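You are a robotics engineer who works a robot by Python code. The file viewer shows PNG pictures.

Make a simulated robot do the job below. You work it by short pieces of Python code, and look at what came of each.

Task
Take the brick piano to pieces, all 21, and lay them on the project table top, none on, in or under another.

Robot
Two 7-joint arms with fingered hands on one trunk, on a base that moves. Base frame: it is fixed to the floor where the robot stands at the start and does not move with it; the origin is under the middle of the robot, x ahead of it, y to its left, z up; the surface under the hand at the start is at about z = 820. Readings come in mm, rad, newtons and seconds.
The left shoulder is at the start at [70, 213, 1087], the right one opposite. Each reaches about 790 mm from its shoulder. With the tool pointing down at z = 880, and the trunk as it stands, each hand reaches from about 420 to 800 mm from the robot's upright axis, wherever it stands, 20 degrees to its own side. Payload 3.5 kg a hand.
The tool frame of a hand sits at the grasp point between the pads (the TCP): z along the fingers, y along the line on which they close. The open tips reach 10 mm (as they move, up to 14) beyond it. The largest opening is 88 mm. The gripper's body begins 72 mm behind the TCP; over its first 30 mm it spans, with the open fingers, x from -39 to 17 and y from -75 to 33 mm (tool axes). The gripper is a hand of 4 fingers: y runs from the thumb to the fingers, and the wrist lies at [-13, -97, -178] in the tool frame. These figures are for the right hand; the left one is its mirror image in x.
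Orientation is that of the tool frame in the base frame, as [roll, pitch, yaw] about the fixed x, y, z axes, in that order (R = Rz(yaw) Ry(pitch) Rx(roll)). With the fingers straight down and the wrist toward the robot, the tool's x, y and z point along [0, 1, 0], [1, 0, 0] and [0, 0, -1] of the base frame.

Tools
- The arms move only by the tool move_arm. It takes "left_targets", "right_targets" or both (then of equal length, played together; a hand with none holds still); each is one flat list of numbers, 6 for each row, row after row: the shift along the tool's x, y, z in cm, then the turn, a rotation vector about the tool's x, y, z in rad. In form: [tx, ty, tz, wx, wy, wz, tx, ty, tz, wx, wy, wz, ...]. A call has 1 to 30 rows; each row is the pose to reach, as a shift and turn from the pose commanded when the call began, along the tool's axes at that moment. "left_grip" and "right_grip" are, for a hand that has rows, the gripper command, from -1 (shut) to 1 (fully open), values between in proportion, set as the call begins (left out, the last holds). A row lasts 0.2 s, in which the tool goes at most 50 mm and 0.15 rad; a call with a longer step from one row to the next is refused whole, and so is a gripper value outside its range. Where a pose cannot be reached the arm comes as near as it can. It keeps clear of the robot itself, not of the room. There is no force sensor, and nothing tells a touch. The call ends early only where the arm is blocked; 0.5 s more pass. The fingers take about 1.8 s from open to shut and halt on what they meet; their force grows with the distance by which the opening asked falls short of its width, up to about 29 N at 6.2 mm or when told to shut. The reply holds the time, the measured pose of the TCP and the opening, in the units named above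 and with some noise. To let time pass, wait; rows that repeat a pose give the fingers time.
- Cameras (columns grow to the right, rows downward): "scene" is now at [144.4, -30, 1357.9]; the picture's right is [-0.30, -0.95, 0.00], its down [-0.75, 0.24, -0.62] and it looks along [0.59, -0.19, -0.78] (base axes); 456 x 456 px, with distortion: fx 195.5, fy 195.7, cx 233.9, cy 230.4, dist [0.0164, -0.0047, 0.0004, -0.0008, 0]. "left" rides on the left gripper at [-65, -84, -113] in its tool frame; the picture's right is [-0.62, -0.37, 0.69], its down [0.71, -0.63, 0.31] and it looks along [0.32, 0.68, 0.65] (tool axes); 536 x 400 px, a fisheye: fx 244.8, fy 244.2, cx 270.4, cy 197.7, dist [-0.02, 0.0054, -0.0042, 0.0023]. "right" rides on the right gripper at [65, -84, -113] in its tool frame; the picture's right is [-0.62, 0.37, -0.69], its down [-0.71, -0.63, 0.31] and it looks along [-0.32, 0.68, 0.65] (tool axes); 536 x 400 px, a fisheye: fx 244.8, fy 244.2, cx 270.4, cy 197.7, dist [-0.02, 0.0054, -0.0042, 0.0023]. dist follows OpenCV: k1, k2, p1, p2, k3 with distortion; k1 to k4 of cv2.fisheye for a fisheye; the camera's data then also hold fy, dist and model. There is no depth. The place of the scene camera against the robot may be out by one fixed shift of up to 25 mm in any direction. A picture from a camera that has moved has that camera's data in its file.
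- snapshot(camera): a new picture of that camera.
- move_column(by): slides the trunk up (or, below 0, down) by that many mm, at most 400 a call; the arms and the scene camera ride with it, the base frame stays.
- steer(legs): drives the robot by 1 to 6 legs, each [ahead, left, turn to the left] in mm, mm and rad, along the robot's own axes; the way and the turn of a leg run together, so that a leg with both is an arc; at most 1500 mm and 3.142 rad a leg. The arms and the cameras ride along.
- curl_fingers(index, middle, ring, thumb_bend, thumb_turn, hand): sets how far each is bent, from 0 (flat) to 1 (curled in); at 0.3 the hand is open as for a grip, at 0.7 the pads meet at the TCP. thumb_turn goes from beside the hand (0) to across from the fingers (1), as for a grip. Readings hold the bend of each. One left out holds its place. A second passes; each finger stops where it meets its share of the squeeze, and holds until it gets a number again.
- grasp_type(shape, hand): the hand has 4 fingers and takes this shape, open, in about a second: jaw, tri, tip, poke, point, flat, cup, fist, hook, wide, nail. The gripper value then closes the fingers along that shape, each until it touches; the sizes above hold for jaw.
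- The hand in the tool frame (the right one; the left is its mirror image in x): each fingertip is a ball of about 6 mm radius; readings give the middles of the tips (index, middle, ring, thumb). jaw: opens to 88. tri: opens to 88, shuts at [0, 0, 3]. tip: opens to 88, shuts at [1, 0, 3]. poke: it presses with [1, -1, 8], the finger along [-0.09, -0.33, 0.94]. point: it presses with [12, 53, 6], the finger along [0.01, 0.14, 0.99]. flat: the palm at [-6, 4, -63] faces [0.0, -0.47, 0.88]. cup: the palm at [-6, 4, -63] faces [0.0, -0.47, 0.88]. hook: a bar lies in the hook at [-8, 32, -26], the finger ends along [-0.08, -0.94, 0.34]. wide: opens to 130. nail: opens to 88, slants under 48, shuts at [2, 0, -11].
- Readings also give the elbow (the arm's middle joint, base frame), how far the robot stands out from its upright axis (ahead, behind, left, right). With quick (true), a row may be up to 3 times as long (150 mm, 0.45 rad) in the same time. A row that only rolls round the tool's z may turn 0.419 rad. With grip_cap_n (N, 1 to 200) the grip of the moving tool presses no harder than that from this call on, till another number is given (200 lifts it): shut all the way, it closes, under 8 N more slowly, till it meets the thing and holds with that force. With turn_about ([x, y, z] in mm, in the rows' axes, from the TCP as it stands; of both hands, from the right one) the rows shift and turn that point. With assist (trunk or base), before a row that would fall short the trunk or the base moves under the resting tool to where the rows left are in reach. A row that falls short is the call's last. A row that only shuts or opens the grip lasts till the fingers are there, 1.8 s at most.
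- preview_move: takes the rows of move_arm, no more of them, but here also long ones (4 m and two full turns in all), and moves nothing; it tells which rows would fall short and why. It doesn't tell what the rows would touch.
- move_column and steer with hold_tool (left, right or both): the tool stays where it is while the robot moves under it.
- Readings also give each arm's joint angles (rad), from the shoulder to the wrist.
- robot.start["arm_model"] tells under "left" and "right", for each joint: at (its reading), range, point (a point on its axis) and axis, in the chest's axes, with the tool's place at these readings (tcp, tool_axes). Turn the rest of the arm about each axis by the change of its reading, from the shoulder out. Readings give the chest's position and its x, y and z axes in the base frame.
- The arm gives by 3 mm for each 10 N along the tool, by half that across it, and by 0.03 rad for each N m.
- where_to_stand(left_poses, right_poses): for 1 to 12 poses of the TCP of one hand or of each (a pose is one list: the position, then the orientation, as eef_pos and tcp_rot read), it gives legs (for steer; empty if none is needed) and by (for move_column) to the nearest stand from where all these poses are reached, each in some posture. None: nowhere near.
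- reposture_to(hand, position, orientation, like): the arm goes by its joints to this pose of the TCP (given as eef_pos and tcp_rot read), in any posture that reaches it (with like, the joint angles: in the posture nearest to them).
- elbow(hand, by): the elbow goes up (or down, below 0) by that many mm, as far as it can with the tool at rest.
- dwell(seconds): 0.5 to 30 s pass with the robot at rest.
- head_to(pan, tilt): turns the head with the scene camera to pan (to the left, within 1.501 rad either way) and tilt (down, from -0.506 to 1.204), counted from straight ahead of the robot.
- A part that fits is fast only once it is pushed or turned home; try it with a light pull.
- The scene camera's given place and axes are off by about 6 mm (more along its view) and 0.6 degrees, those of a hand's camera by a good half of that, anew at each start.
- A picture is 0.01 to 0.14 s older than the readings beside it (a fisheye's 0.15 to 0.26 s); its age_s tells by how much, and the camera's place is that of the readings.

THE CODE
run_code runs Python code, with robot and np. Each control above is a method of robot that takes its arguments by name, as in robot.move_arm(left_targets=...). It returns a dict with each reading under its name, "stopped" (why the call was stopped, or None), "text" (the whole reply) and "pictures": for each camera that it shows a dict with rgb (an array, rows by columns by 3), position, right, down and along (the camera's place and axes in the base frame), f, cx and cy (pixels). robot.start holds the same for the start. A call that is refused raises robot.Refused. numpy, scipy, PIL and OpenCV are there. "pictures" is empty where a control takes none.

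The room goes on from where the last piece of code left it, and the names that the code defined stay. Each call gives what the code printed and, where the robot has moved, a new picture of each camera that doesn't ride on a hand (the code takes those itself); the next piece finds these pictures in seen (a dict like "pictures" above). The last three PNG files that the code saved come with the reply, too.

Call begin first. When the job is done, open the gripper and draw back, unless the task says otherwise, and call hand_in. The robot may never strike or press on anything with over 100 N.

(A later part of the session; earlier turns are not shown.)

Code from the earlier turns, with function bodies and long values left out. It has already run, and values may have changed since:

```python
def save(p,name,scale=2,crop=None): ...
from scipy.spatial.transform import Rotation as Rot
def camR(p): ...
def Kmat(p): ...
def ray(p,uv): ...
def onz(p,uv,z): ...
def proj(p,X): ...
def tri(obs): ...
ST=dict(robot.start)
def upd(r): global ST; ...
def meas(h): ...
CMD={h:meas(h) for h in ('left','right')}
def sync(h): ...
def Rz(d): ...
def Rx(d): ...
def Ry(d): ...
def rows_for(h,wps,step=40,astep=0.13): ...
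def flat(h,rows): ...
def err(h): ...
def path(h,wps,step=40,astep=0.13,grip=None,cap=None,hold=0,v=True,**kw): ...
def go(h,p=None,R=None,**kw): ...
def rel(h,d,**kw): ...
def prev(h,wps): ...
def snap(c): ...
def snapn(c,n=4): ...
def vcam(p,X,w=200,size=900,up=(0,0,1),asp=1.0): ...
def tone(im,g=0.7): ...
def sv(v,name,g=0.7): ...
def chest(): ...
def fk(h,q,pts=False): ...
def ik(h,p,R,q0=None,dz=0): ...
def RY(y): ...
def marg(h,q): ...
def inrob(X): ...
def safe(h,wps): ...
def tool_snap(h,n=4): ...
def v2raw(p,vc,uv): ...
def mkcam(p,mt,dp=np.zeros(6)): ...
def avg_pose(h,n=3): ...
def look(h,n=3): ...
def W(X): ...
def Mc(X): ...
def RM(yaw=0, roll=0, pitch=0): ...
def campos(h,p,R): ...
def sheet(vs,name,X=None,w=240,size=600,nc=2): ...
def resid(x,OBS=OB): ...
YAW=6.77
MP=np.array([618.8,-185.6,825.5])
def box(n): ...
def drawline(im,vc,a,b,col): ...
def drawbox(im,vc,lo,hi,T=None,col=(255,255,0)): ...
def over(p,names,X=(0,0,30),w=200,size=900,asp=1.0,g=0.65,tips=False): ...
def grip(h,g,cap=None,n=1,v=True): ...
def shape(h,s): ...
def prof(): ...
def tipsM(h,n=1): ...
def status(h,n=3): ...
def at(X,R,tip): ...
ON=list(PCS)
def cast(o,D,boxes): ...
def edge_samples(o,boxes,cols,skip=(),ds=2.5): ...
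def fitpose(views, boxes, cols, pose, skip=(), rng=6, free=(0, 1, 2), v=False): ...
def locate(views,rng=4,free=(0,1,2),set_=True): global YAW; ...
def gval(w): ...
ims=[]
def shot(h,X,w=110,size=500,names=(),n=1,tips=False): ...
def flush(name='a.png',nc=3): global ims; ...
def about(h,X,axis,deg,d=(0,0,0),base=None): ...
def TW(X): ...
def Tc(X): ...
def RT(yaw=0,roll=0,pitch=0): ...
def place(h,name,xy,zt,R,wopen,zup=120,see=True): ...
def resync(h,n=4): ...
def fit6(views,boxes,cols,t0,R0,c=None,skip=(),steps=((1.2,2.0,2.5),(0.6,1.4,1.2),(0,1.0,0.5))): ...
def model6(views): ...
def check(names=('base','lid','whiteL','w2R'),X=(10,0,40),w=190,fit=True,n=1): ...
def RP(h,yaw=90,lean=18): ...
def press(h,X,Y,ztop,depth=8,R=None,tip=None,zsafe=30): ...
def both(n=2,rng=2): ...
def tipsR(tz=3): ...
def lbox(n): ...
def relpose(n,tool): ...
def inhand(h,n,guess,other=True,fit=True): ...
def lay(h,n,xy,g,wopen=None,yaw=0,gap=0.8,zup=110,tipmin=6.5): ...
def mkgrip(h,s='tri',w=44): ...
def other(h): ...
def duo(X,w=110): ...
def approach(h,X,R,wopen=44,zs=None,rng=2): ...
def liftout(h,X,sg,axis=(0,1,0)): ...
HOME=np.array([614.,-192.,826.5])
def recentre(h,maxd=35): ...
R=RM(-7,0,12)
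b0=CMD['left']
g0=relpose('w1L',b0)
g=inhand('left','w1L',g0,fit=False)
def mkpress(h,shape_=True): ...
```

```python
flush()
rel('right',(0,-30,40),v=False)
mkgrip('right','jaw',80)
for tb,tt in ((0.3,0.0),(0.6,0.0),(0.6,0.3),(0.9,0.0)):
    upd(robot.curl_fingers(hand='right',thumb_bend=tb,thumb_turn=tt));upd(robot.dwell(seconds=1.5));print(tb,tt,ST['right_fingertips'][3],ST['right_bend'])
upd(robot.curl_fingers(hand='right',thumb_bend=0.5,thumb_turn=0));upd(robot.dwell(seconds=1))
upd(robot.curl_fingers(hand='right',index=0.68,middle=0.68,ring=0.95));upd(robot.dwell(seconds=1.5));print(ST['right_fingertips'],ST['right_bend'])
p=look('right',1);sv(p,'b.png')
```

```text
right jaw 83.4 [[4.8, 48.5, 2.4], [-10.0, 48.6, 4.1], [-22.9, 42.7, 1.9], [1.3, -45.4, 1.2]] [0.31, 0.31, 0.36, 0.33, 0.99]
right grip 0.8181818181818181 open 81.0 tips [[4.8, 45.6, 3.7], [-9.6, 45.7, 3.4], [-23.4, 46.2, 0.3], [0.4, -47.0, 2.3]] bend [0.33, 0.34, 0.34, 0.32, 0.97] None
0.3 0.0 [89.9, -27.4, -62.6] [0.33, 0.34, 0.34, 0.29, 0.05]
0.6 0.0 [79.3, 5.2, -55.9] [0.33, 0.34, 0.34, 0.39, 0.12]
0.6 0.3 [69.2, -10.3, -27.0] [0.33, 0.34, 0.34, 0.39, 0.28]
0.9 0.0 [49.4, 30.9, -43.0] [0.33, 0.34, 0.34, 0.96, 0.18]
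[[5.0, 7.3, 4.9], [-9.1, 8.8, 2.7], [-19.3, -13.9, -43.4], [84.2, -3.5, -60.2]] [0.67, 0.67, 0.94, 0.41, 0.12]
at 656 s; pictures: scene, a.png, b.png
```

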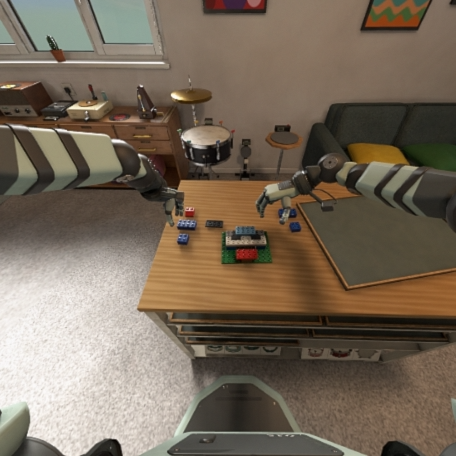

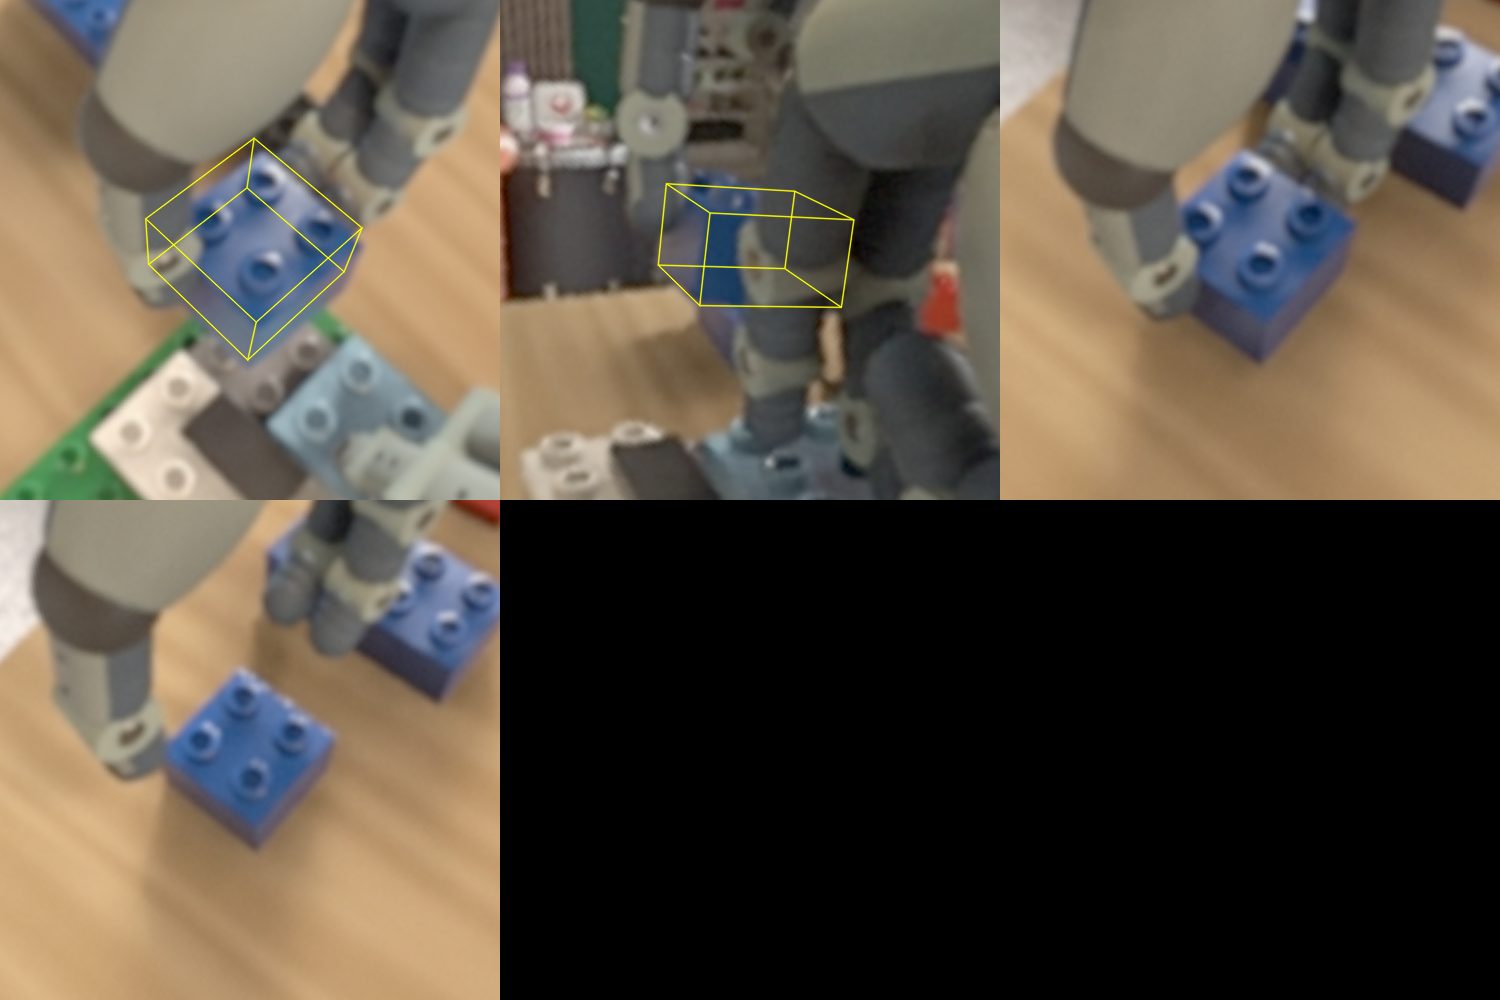

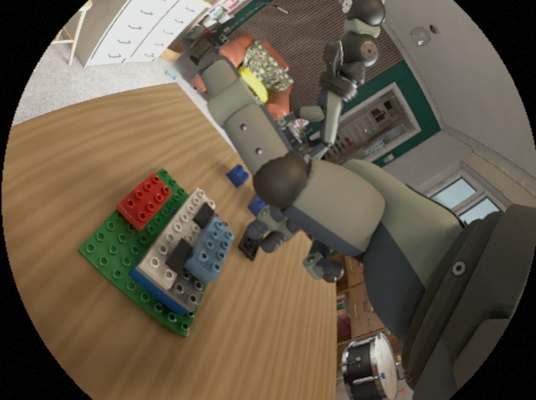

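```python
def mkpress(h):
    for k in range(3):
        upd(robot.grasp_type(shape='tri',hand=h));upd(robot.dwell(seconds=1))
        upd(robot.grasp_type(shape='poke',hand=h));upd(robot.dwell(seconds=2.5))
        upd(robot.curl_fingers(hand=h,index=0.68,middle=0.68));upd(robot.dwell(seconds=1.5))
        T=np.array(ST[h+'_fingertips']);print(T.tolist(),ST[h+'_bend'])
        if abs(T[0,1]-8)<2.5 and abs(T[1,1]-8)<2.5: return
    raise RuntimeError('press shape')
mkpress('right')
R=RM(0,0,13)
approach('left',(31.8,0,36),R,wopen=41)
both(2,8)
press('right',31.8,-48.5,25.4,8,zsafe=40)
R=RM(0,0,13)
approach('left',(31.8,0,36),R,zs=62,wopen=41);both(2,4)
R=RM(0,0,13)
go('left',at((31.8,0,35.6),R,(0,0,3)),R,step=6,v=False);status('left',2)
duo((25,0,40),90);flush(nc=2)
```

```text
[[5.0, 7.9, 3.7], [-10.2, 8.7, 2.2], [-21.1, -6.6, -46.2], [4.8, -1.5, -33.7]] [0.68, 0.69, 0.95, 1.0, 1.0]
model moved [ 2.2 -1.3  0. ] yaw -0.22 score 0.49 pose [609.0, -188.37, 8.7, 826.5]
right cmd [ 30.1 -56.9  24.6] err [-0.4 -0.4  7.5] ang [ 0.4 -0.7  0.2] open 24.1 | idx [ 24.4 -47.6  32.7] mid [ 39.5 -49.5  32.2] th [ 24.6 -69.4  63.5] | loc [5.3 9.4 2.4] [  4.8  -1.5 -33.7]
model moved [-9.1 -0.9  0. ] yaw -0.20 score 0.42 pose [600.09, -190.59, 8.5, 826.5]
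left cmd [32.5 -0.  38.5] err [-0.2 -0.6 -0.1] ang [ 0.1 -0.3  0.3] open 41.4 | idx [58.5 -6.9 30.1] mid [58.1  7.6 29.3] th [ 5.2 -1.  42.1] | loc [-6.5 27.4  2.3] [ -0.3 -27.2   2.3]
at 686 s; pictures: scene, a.png
```

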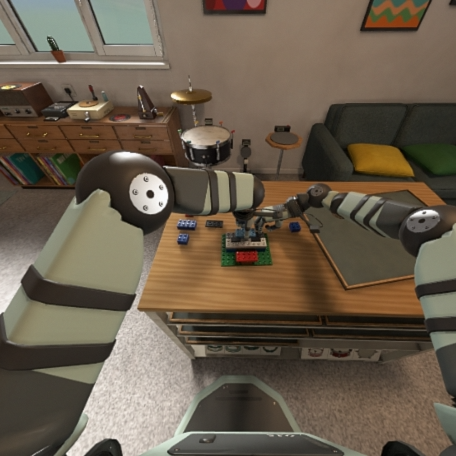

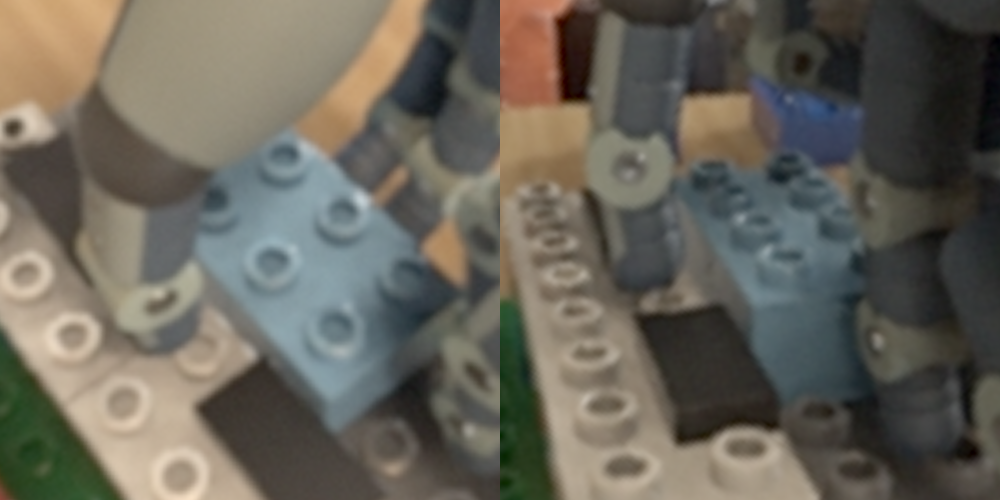

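```python
rel('left',(0,0.6,-0.4),v=False)
grip('left',gval(20),n=2);status('left',1);duo((30,0,38),100)
b0=CMD['left'];g0=relpose('w1M',b0)
for a in (7,13):
    go('left',*about('left',(47.7,0,25.4),(0,1,0),a,base=b0),astep=0.06,v=False);print(a);status('left',1);status('right',1);duo((30,0,38),100)
flush(nc=2)
```

```text
left grip -0.5454545454545454 open 22.2 tips [[-6.6, 19.1, 3.5], [7.4, 19.1, 2.6], [21.0, -5.8, -51.8], [0.1, -22.7, 3.2]] bend [0.58, 0.59, 1.0, 0.56, 1.0] None
left cmd [32.6  0.6 38.1] err [-0.5  0.2  1.2] ang [ 0.1 -0.2  0.3] open 24.1 | idx [50.  -5.7 31.7] mid [50.1  8.3 32.6] th [ 9.2  0.7 41.2] | loc [-6.6 19.1  3.5] [  0.1 -22.7   3.2]
7
left cmd [34.2  0.6 39.9] err [ 1.   0.7 -1.5] ang [-0.  -0.7 -0.2] open 23.5 | idx [51.7 -5.9 30.1] mid [50.8  9.3 30.1] th [12.5  0.5 43.7] | loc [-7.1 18.4  2.4] [ -0.9 -23.2   2.5]
right cmd [ 39.5 -55.9  24.6] err [1.6 0.2 9.2] ang [ 0.7 -0.6 -0.1] open 23.6 | idx [ 36.4 -48.7  31.2] mid [ 50.8 -46.5  32.1] th [ 36.  -67.9  65.2] | loc [4.7 5.8 4.7] [  4.8  -1.5 -33.7]
13
left cmd [35.8  0.6 41.2] err [ 0.8  0.1 -0.6] ang [ 0.2 -0.2 -0.1] open 23.6 | idx [52.1 -6.4 30.4] mid [51.9  7.9 29.9] th [15.3  0.4 46.6] | loc [-7.1 18.4  2.4] [ -0.3 -21.8   3.9]
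right cmd [ 39.5 -55.9  24.6] err [0.9 0.6 7.7] ang [ 0.4 -0.5  0.1] open 24.1 | idx [ 36.1 -48.3  29.9] mid [ 48.9 -44.6  31. ] th [ 35.4 -67.4  63.8] | loc [4.3 5.9 4.5] [  4.8  -1.5 -33.7]
at 696 s; pictures: scene, a.png
```

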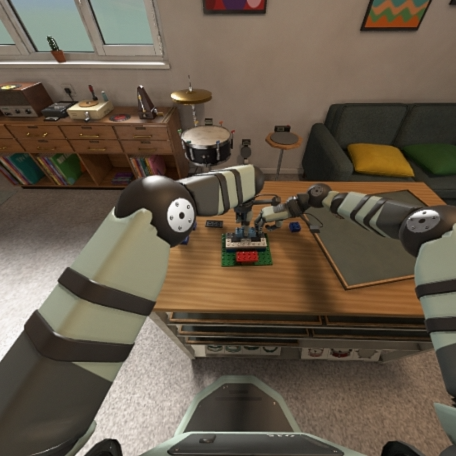

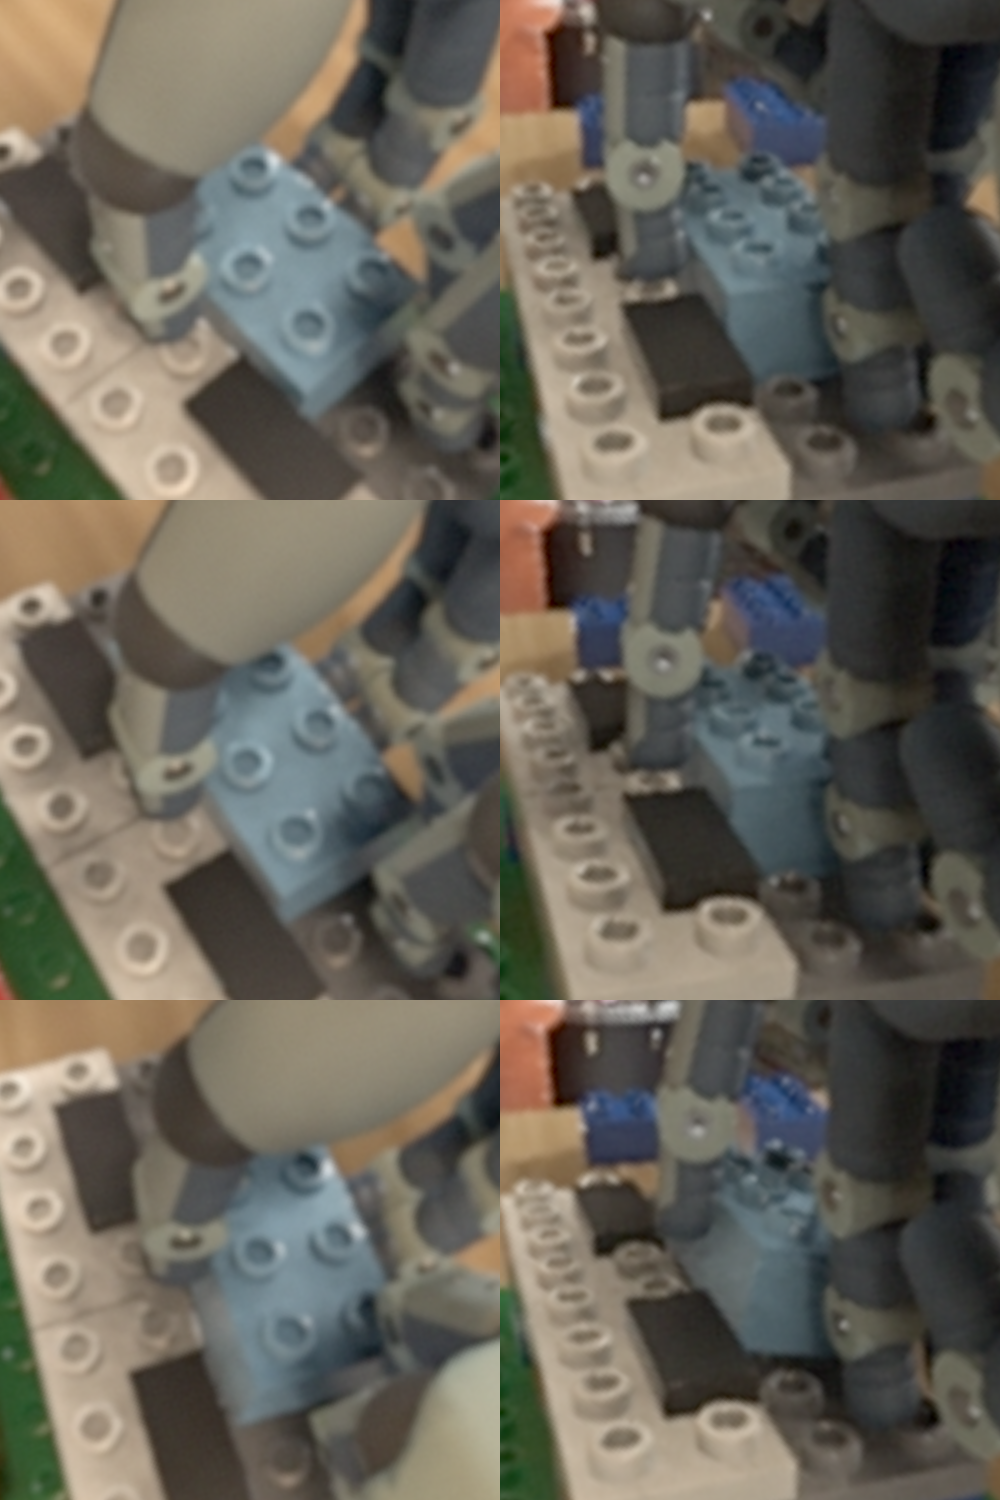

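```python
assert liftout('left',(35,0,37),-1)
rel('left',(0,8,25),step=8,v=False)
g=inhand('left','w1M',g0,fit=False);ON.remove('w1M')
lay('left','w1M',(-55,215),g)
rel('right',(0,0,25),step=6,v=False)
mkgrip('left','tip',28)
R=RM(0,0,8)
approach('left',(8,31.8,37),R,wopen=27)
both(2,8)
press('right',38.5,-15.9,25.4,6,zsafe=20)
R=RM(0,0,8)
approach('left',(8,31.8,37),R,zs=62,wopen=27);both(2,4);status('left',1)
duo((8,30,40),90);flush()
```

```text
3 err [ 0.5  0.7 -0.3] open 23.4
7 err [-1.  -0.9  0.4] open 23.3
14 err [-0.6  0.2 -1.1] open 22.9
in hand: shift [-0.  0. -0.] rot [ 0. -0. -0.] score 0.00
tip height 5.9
left tip 85.9 [[-0.4, 48.4, 2.2], [8.4, -2.5, -35.9], [21.1, -6.0, -47.6], [-0.1, -50.1, 0.8]] [0.31, 0.9, 0.95, 0.33, 0.98]
left grip -0.36363636363636365 open 27.3 tips [[-0.2, 19.0, 2.7], [6.9, -2.7, -39.6], [21.2, -5.9, -46.1], [0.2, -21.0, 1.8]] bend [0.57, 0.93, 0.95, 0.58, 1.0] None
model moved [ 2.2 -2.3  0. ] yaw 0.57 score 0.46 pose [602.61, -192.54, 9.07, 826.5]
right cmd [ 36.8 -24.3  26.6] err [0.4 1.6 5.8] ang [ 0.4 -0.4  0.3] open 22.0 | idx [ 33.3 -20.1  31.3] mid [ 44.6 -20.6  35.3] th [ 32.3 -34.8  63.9] | loc [4.  2.2 1.9] [  4.8  -1.5 -33.7]
model moved [ 0.5 -0.3  0. ] yaw 0.19 score 0.42 pose [603.1, -192.75, 9.26, 826.5]
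left cmd [ 6.7 31.4 65.3] err [0. 0. 0.] ang [0. 0. 0.] open 27.3 | idx [25.2 31.2 60. ] mid [  9.5  38.6 104.9] th [-14.3  31.7  66.4] | loc [-0.2 19.   2.7] [  0.2 -21.    1.8]
at 737 s; pictures: scene, a.png
```

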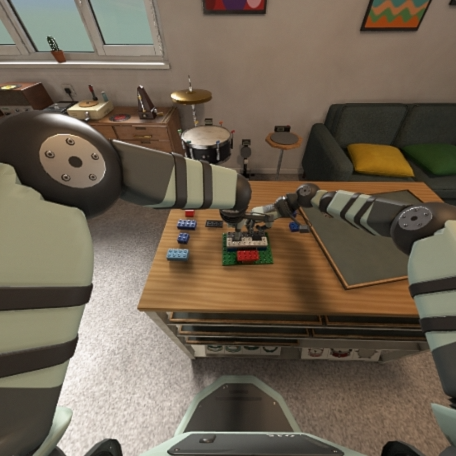

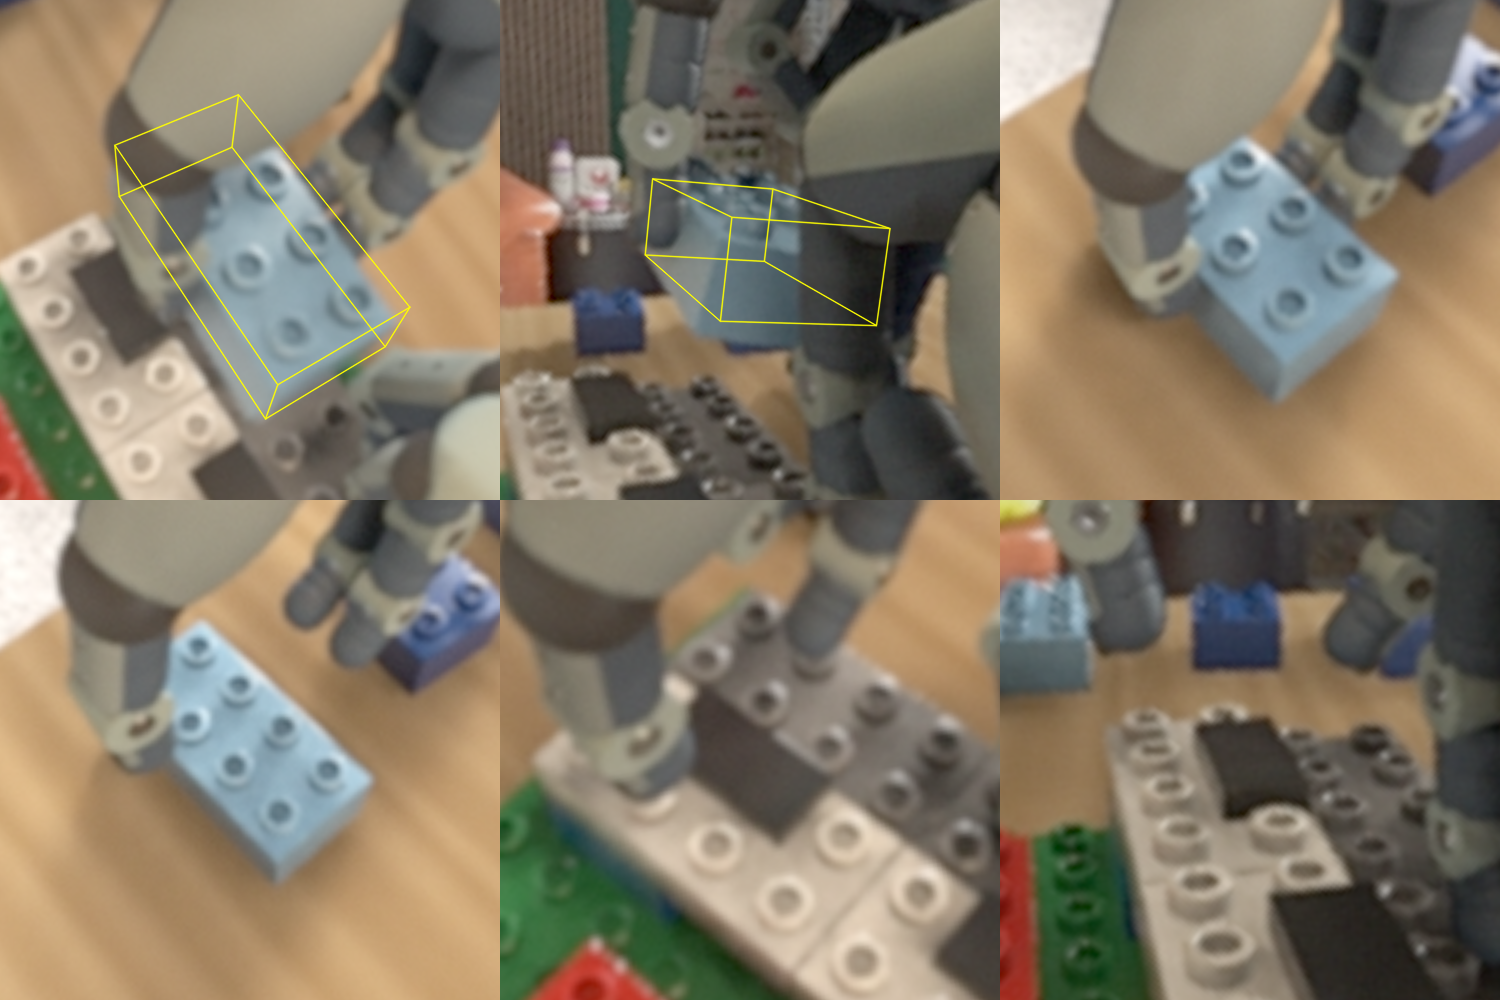

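```python
grip('left',gval(22),n=2);resync('left',3)
R=RM(0,0,9)
go('left',at((8.2,31.8,42),R,(0,0,3)),R,step=6,v=False);E,T,L=status('left',3)
go('left',at(np.array((8.2,31.8,36.5))-E,R,(0,0,3)),R,step=3,v=False);status('left',2)
duo((8,31,36),70)
grip('left',gval(6),cap=16,n=3);status('left',2);status('right',1)
duo((8,31,36),70);flush(nc=2)
```

```text
left grip -0.5 open 19.2 tips [[0.5, 16.4, 3.9], [6.9, -2.7, -39.6], [21.6, -5.7, -47.2], [-0.5, -17.3, 3.5]] bend [0.59, 0.93, 0.95, 0.61, 1.0] None
left cmd [ 8.7 31.8 45. ] err [-0.2  0.5  1.3] ang [-0.2 -0.1 -0.1] open 19.2 | idx [24.  32.7 39.8] mid [11.9 39.3 85.8] th [-9.2 31.8 45.5] | loc [ 0.5 16.4  3.9] [ -0.5 -17.3   3.5]
left cmd [ 8.9 31.3 38.2] err [0.6 0.3 2.6] ang [-0.2 -0.1 -0. ] open 22.6 | idx [25.9 32.  35.1] mid [12.9 38.7 80.3] th [-8.7 31.7 41.4] | loc [ 0.4 17.1  3. ] [  0.1 -18.    2.2]
left grip -0.8636363636363636 open 9.5 tips [[-0.2, 9.7, 3.1], [6.6, -2.2, -48.0], [20.5, -6.0, -53.3], [-0.2, -15.1, 3.8]] bend [0.67, 1.0, 1.0, 0.68, 1.0] None
left cmd [ 8.9 31.3 38.2] err [0.1 0.1 3.3] ang [-0.3  0.1  0. ] open 9.5 | idx [18.1 31.2 36.9] mid [14.5 39.3 90.2] th [-6.5 31.2 40.1] | loc [-0.2  9.7  3.1] [ -0.2 -15.1   3.8]
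right cmd [ 36.3 -24.1  26.6] err [0.8 1.1 8.1] ang [ 0.3 -0.4  0.1] open 22.0 | idx [ 33.1 -21.6  33.8] mid [ 45.3 -19.8  38.1] th [ 32.1 -35.   66.2] | loc [4.  1.1 1.3] [  4.8  -1.5 -33.7]
at 750 s; pictures: scene, a.png
```

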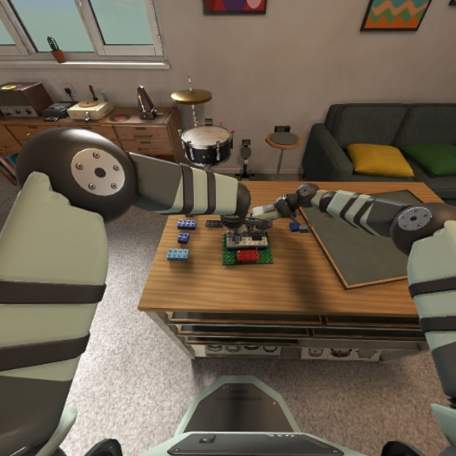

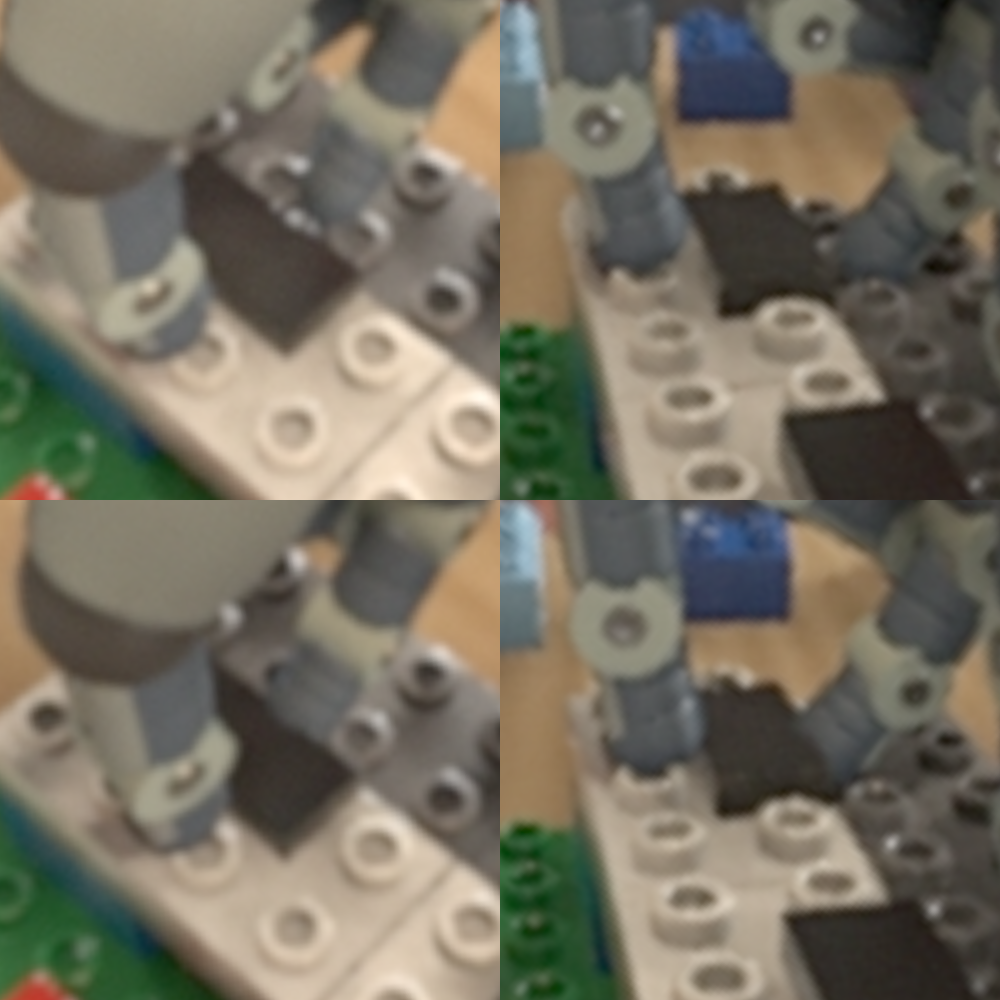

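```python
b0=CMD['left'];g0=relpose('tileL',b0)
for a in (-6,-12,-18):
    go('left',*about('left',(-1,31.8,33),(0,1,0),a,(0,0,-a/12),base=b0),astep=0.06,v=False);print(a);status('left',1);duo((8,31,36),70)
flush(nc=2)
```

```text
-6
left cmd [ 8.3 31.3 39.7] err [0.3 0.9 3. ] ang [-0.2  0.6  0. ] open 9.2 | idx [18.1 32.  39. ] mid [ 9.5 39.9 91.8] th [-6.7 32.  39.9] | loc [-0.2  9.7  3.1] [ -0.2 -15.1   3.8]
-12
left cmd [ 7.6 31.3 41.1] err [ 0.2 -0.1  4.3] ang [-0.2  0.3  0.1] open 9.1 | idx [17.9 28.2 42.6] mid [ 3.3 39.  94.3] th [-7.1 31.  40.9] | loc [-3.   9.9  3.3] [ -0.2 -15.1   3.8]
-18
left cmd [ 6.8 31.3 42.5] err [-1.6 -0.7  3.1] ang [-0.3  0.2 -0. ] open 9.9 | idx [14.2 28.6 44.1] mid [-4.  37.3 88.2] th [-7.4 32.3 40. ] | loc [-2.   8.7  2.9] [  1.7 -13.3   3.6]
at 757 s; pictures: scene, a.png
```

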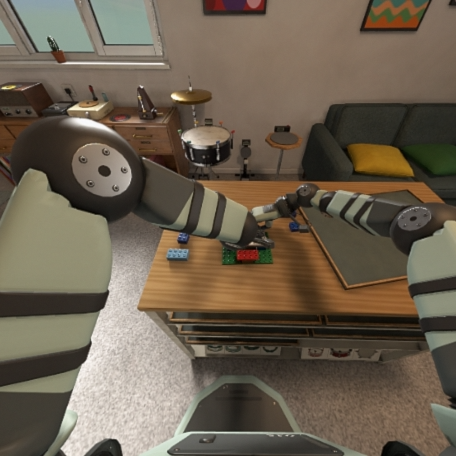

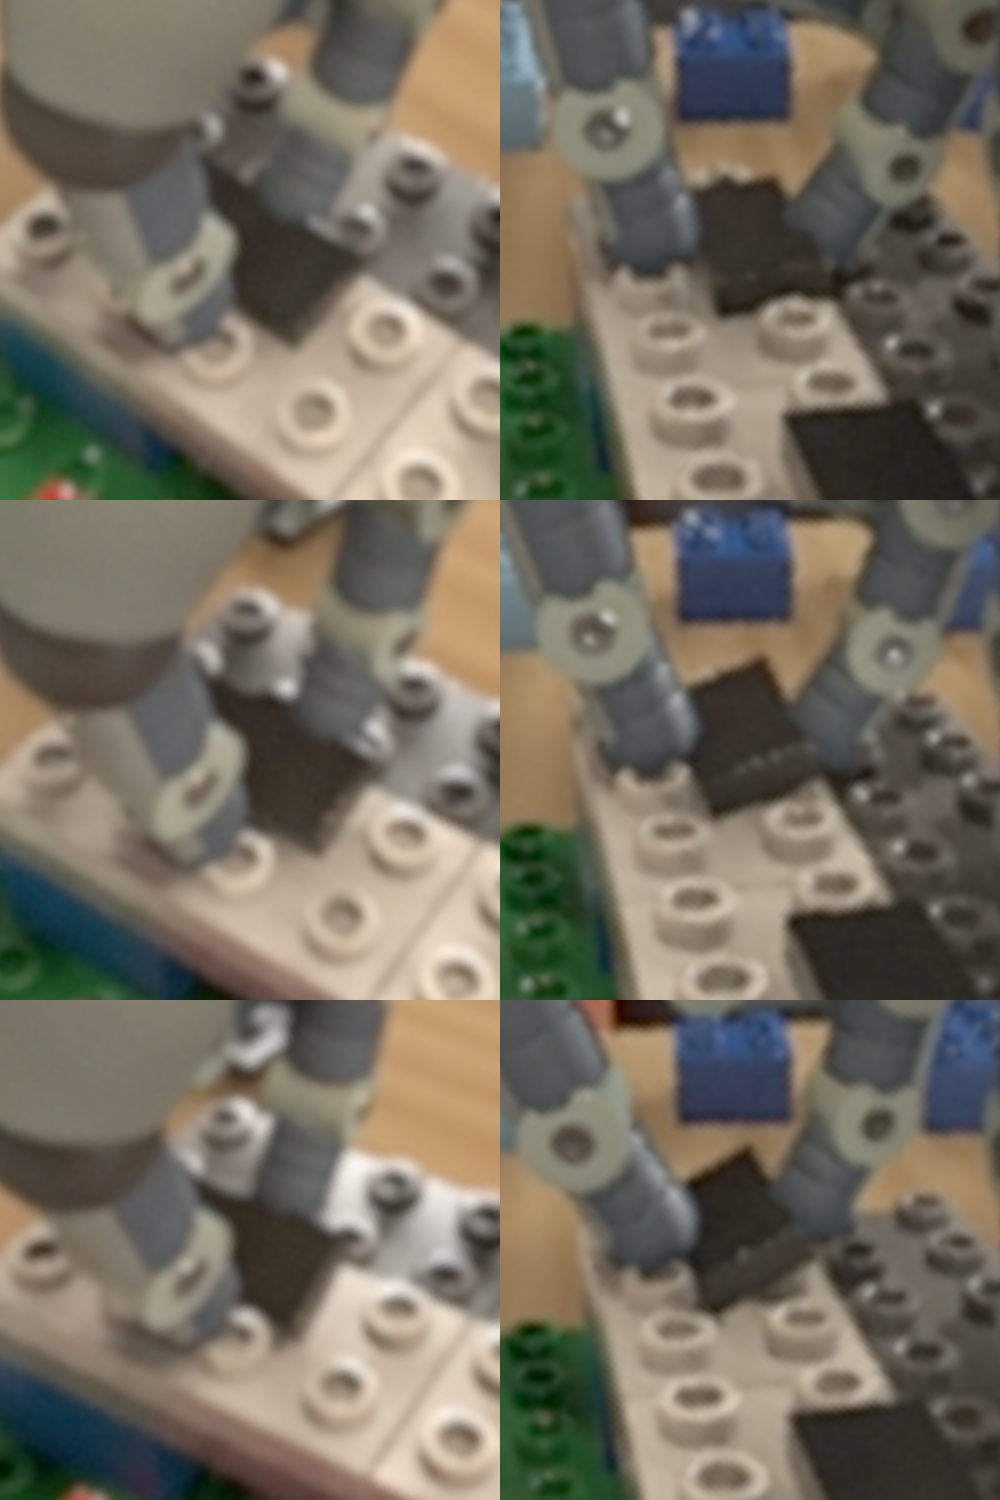

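```python
grip('left',gval(6),cap=7,n=2)
rel('left',(0,0,5),step=1.5,v=False);status('left',1);duo((8,31,40),70)
rel('left',(0,0,7),step=2,v=False);status('left',1);duo((8,31,46),70);flush(nc=2)
```

```text
left grip -0.8636363636363636 open 9.9 tips [[-2.0, 8.7, 2.9], [6.5, -2.6, -43.5], [21.6, -4.6, -50.4], [1.7, -13.3, 3.6]] bend [0.68, 0.96, 0.98, 0.67, 1.0] None
left cmd [ 6.8 31.3 47.5] err [-0.5 -1.2 -2.7] ang [-0.1  0.  -0.1] open 9.7 | idx [15.4 28.1 43.3] mid [-3.2 37.8 90. ] th [-6.5 31.7 40. ] | loc [-2.   8.7  2.9] [  1.6 -13.4   2.7]
left cmd [ 6.8 31.3 54.5] err [ 0.3  0.4 -1.1] ang [-0.1  0.  -0.1] open 4.0 | idx [14.2 31.3 51.5] mid [-3.  39.2 94.9] th [ 1.5 32.3 50.3] | loc [-0.4  6.7  3. ] [ 0.6 -6.   2.2]
at 763 s; pictures: scene, a.png
```

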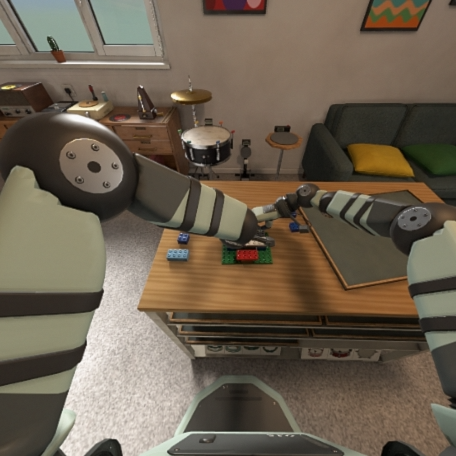

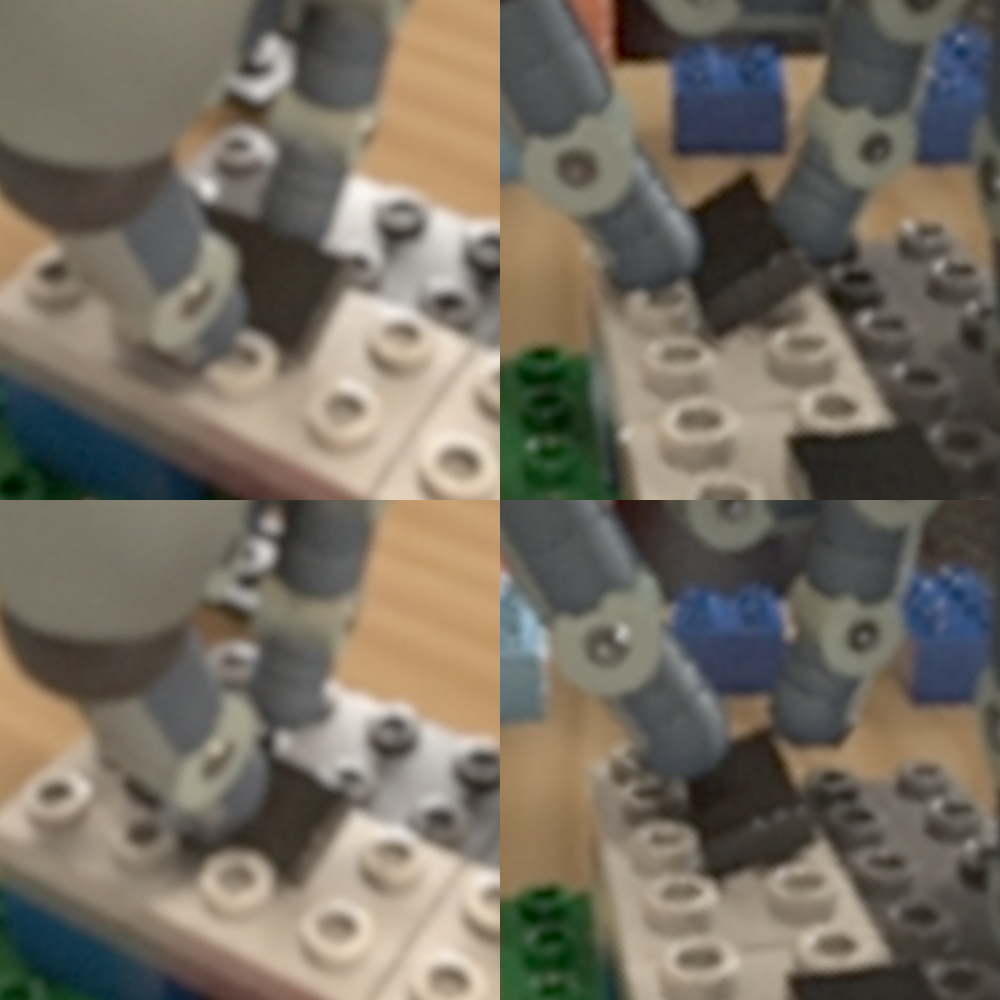

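```python
grip('left',gval(26),n=2,v=False)
go('left',W((20,45,62)),RM(0,0,0),step=8,v=False);resync('left',3)
ON.remove('tileL')
pl,pr=both(3,2)
t,R,sc=fit6([pl,pr],[lbox('tileL')],['k'],W((7,31.8,34.5)),Rz(YAW)@Ry(-20),steps=((0.6,1.4,1.5),(0,1.0,0.7)))
print(Mc(t),np.degrees(Rot.from_matrix(Rz(YAW).T@R).as_rotvec()),sc)
for p in (pl,pr):
    vc=vcam(p,W((8,31,36)),70,700);im=np.ascontiguousarray(tone(vc['rgb'],0.5));ims.append(im.copy());drawbox(im,vc,*lbox('tileL'),T=lambda X:X@R.T+t);drawbox(im,vc,*box('whiteL'),col=(0,255,255));ims.append(im)
flush(nc=2)
```

```text
model moved [2.5 1.2 0. ] yaw -1.72 score 0.40 pose [605.4, -191.2, 7.53, 826.5]
[ 4.5 29.6 35.5] [ -2.7 -22.   -4.5] 0.5763439143643497
at 770 s; pictures: scene, a.png
```

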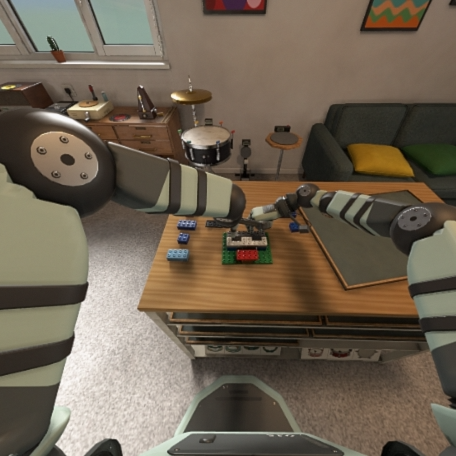

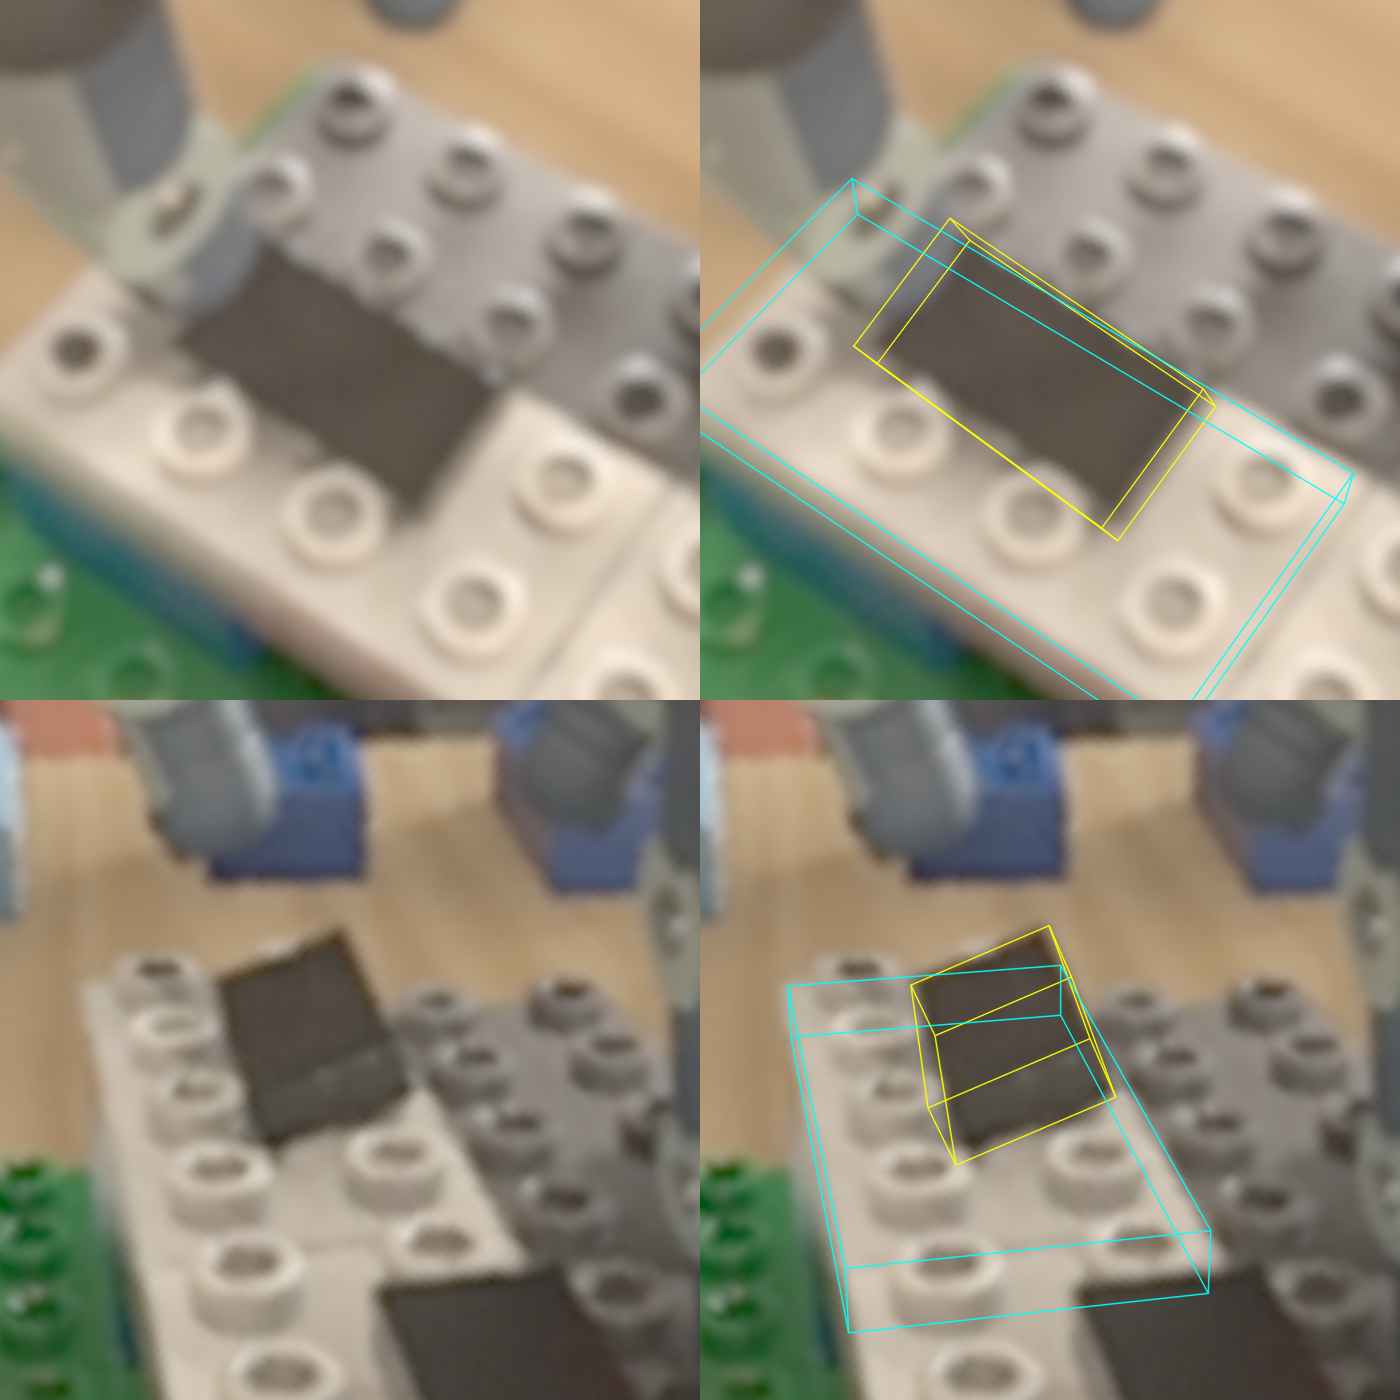

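```python
tileT=(t.copy(),R.copy())
rel('right',(0,0,30),step=6,v=False);go('right',W((45,-75,70)),RP('right'),v=False);resync('right',1)
R=RM(-90)
go('left',W((10,40,85)),RM(-40),v=False)
approach('left',(8,30,41.5),R,zs=75,wopen=42)
pl,pr=both(2,4)
t,Rr,sc=fit6([pl,pr],[lbox('tileL')],['k'],W((4.5,30.5,35.5)),Rz(YAW)@Ry(-22),steps=((0.6,1.4,1.5),(0,1.0,0.7)))
print(Mc(t),np.degrees(Rot.from_matrix(Rz(YAW).T@Rr).as_rotvec()),sc)
R=RM(-90)
go('left',at((7,31,46),R,(0,0,3)),R,step=6,v=False);E,T,L=status('left',3)
go('left',at(np.array((7,31,41.3))-E,R,(0,0,3)),R,step=3,v=False);status('left',2)
duo((8,31,38),80)
grip('left',gval(22),cap=10,n=3);status('left',2)
duo((8,31,38),80);flush(nc=2)
```

```text
model moved [ 0.2 -1.9  0. ] yaw -0.09 score 0.50 pose [605.83, -193.07, 7.44, 826.5]
[ 5.3 32.3 32.9] [ -3.2 -15.4  -2.1] 0.5887449645135442
left cmd [ 7. 31. 49.] err [-0.6  1.   0.6] ang [-0.4 -0.2 -0.1] open 39.8 | idx [ 5.7  5.4 46.3] mid [12.7 34.9 89.7] th [ 6.7 59.1 46.6] | loc [-0.7 26.6  3.5] [  0.2 -27.1   2.8]
left cmd [ 7.6 30.  43.7] err [-0.9  0.5  0.8] ang [-0.3 -0.3 -0.1] open 42.9 | idx [ 6.9  2.1 40.9] mid [12.8 33.2 84.6] th [ 7.1 58.8 42.2] | loc [ 0.3 28.3  3.7] [  0.4 -28.3   2.2]
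left grip -0.5 open 37.6 tips [[-0.1, 23.9, 4.1], [7.4, -2.1, -41.9], [20.9, -5.8, -48.6], [-0.2, -28.1, 2.7]] bend [0.53, 0.95, 0.97, 0.51, 1.0] None
left cmd [ 7.6 30.  43.7] err [-1.  -1.   1.3] ang [-0.3 -0.3 -0.2] open 37.0 | idx [ 7.3  4.5 40.8] mid [13.3 32.3 91.6] th [ 6.5 57.  42.1] | loc [ 0.8 24.4  4.3] [ -0.2 -28.1   2.7]
at 790 s; pictures: scene, a.png
```

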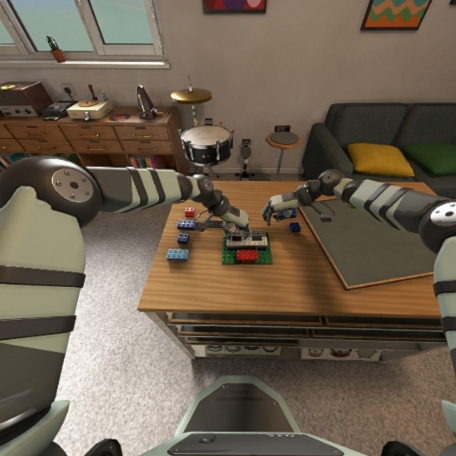

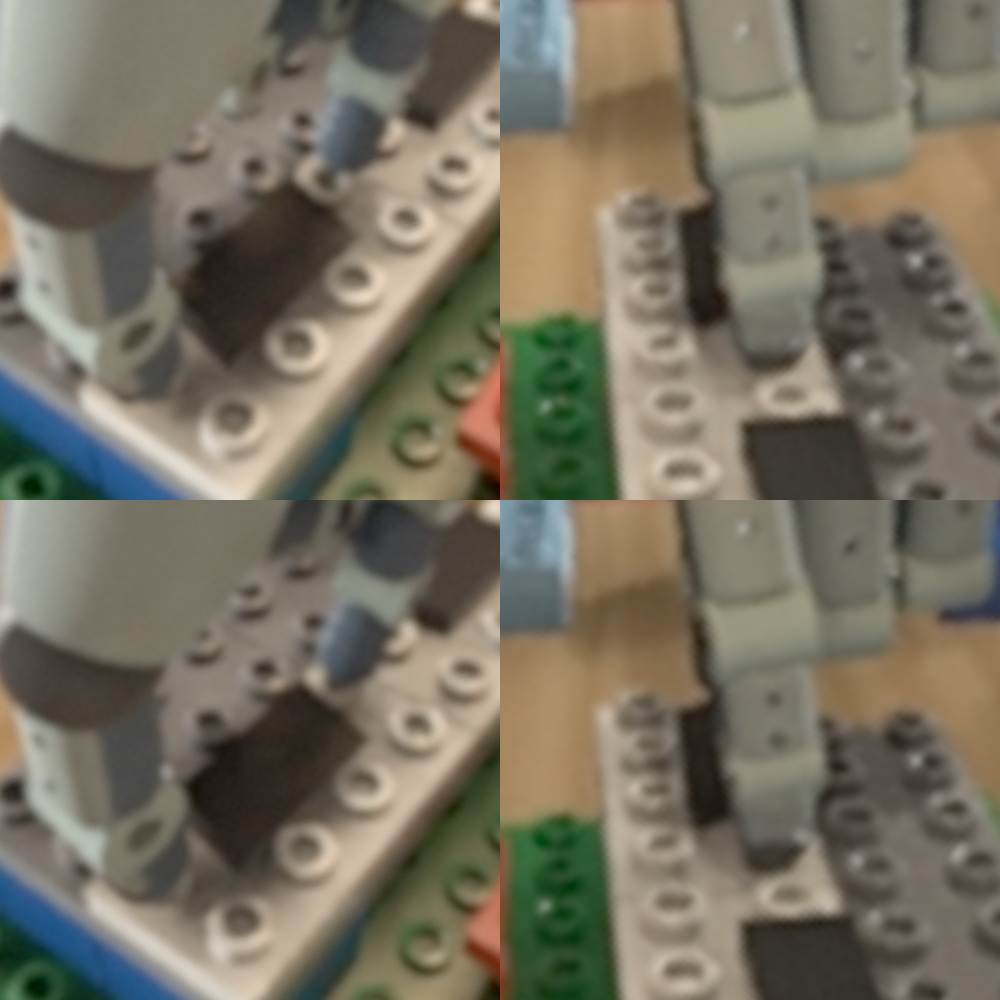

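```python
rel('left',(0,0,3),step=1.5,v=False,grip=gval(42))
go('left',W((15,45,80)),RM(-50),step=8,v=False)
go('right',W((60,-25,55)),RP('right'),v=False);resync('right',1)
pl,pr=both(3,2)
def fitpiece(views,n,t0,R0,X,w=70,extra=()):
    t,R,sc=fit6(views,[lbox(n)],['k'],t0,R0,steps=((0.6,1.4,1.5),(0,1.0,0.7)))
    print(Mc(t),np.degrees(Rot.from_matrix(Rz(YAW).T@R).as_rotvec()),sc)
    for p in views:
        vc=vcam(p,W(X),w,700);im=np.ascontiguousarray(tone(vc['rgb'],0.5));ims.append(im.copy());drawbox(im,vc,*lbox(n),T=lambda X:X@R.T+t)
        for e in extra: drawbox(im,vc,*box(e),col=(0,255,255))
        ims.append(im)
    return t,R
fitpiece([pl,pr],'tileL',W((5,31.8,34.5)),Rz(YAW)@Ry(-20),(8,31,36),extra=['whiteL']);flush(nc=2)
```

```text
model moved [-0.5  0.5  0. ] yaw -0.00 score 0.46 pose [605.31, -192.61, 7.44, 826.5]
[ 5.9 31.5 33.4] [ -3.2 -20.8  -1.8] 0.6092377408399803
at 797 s; pictures: scene, a.png
```

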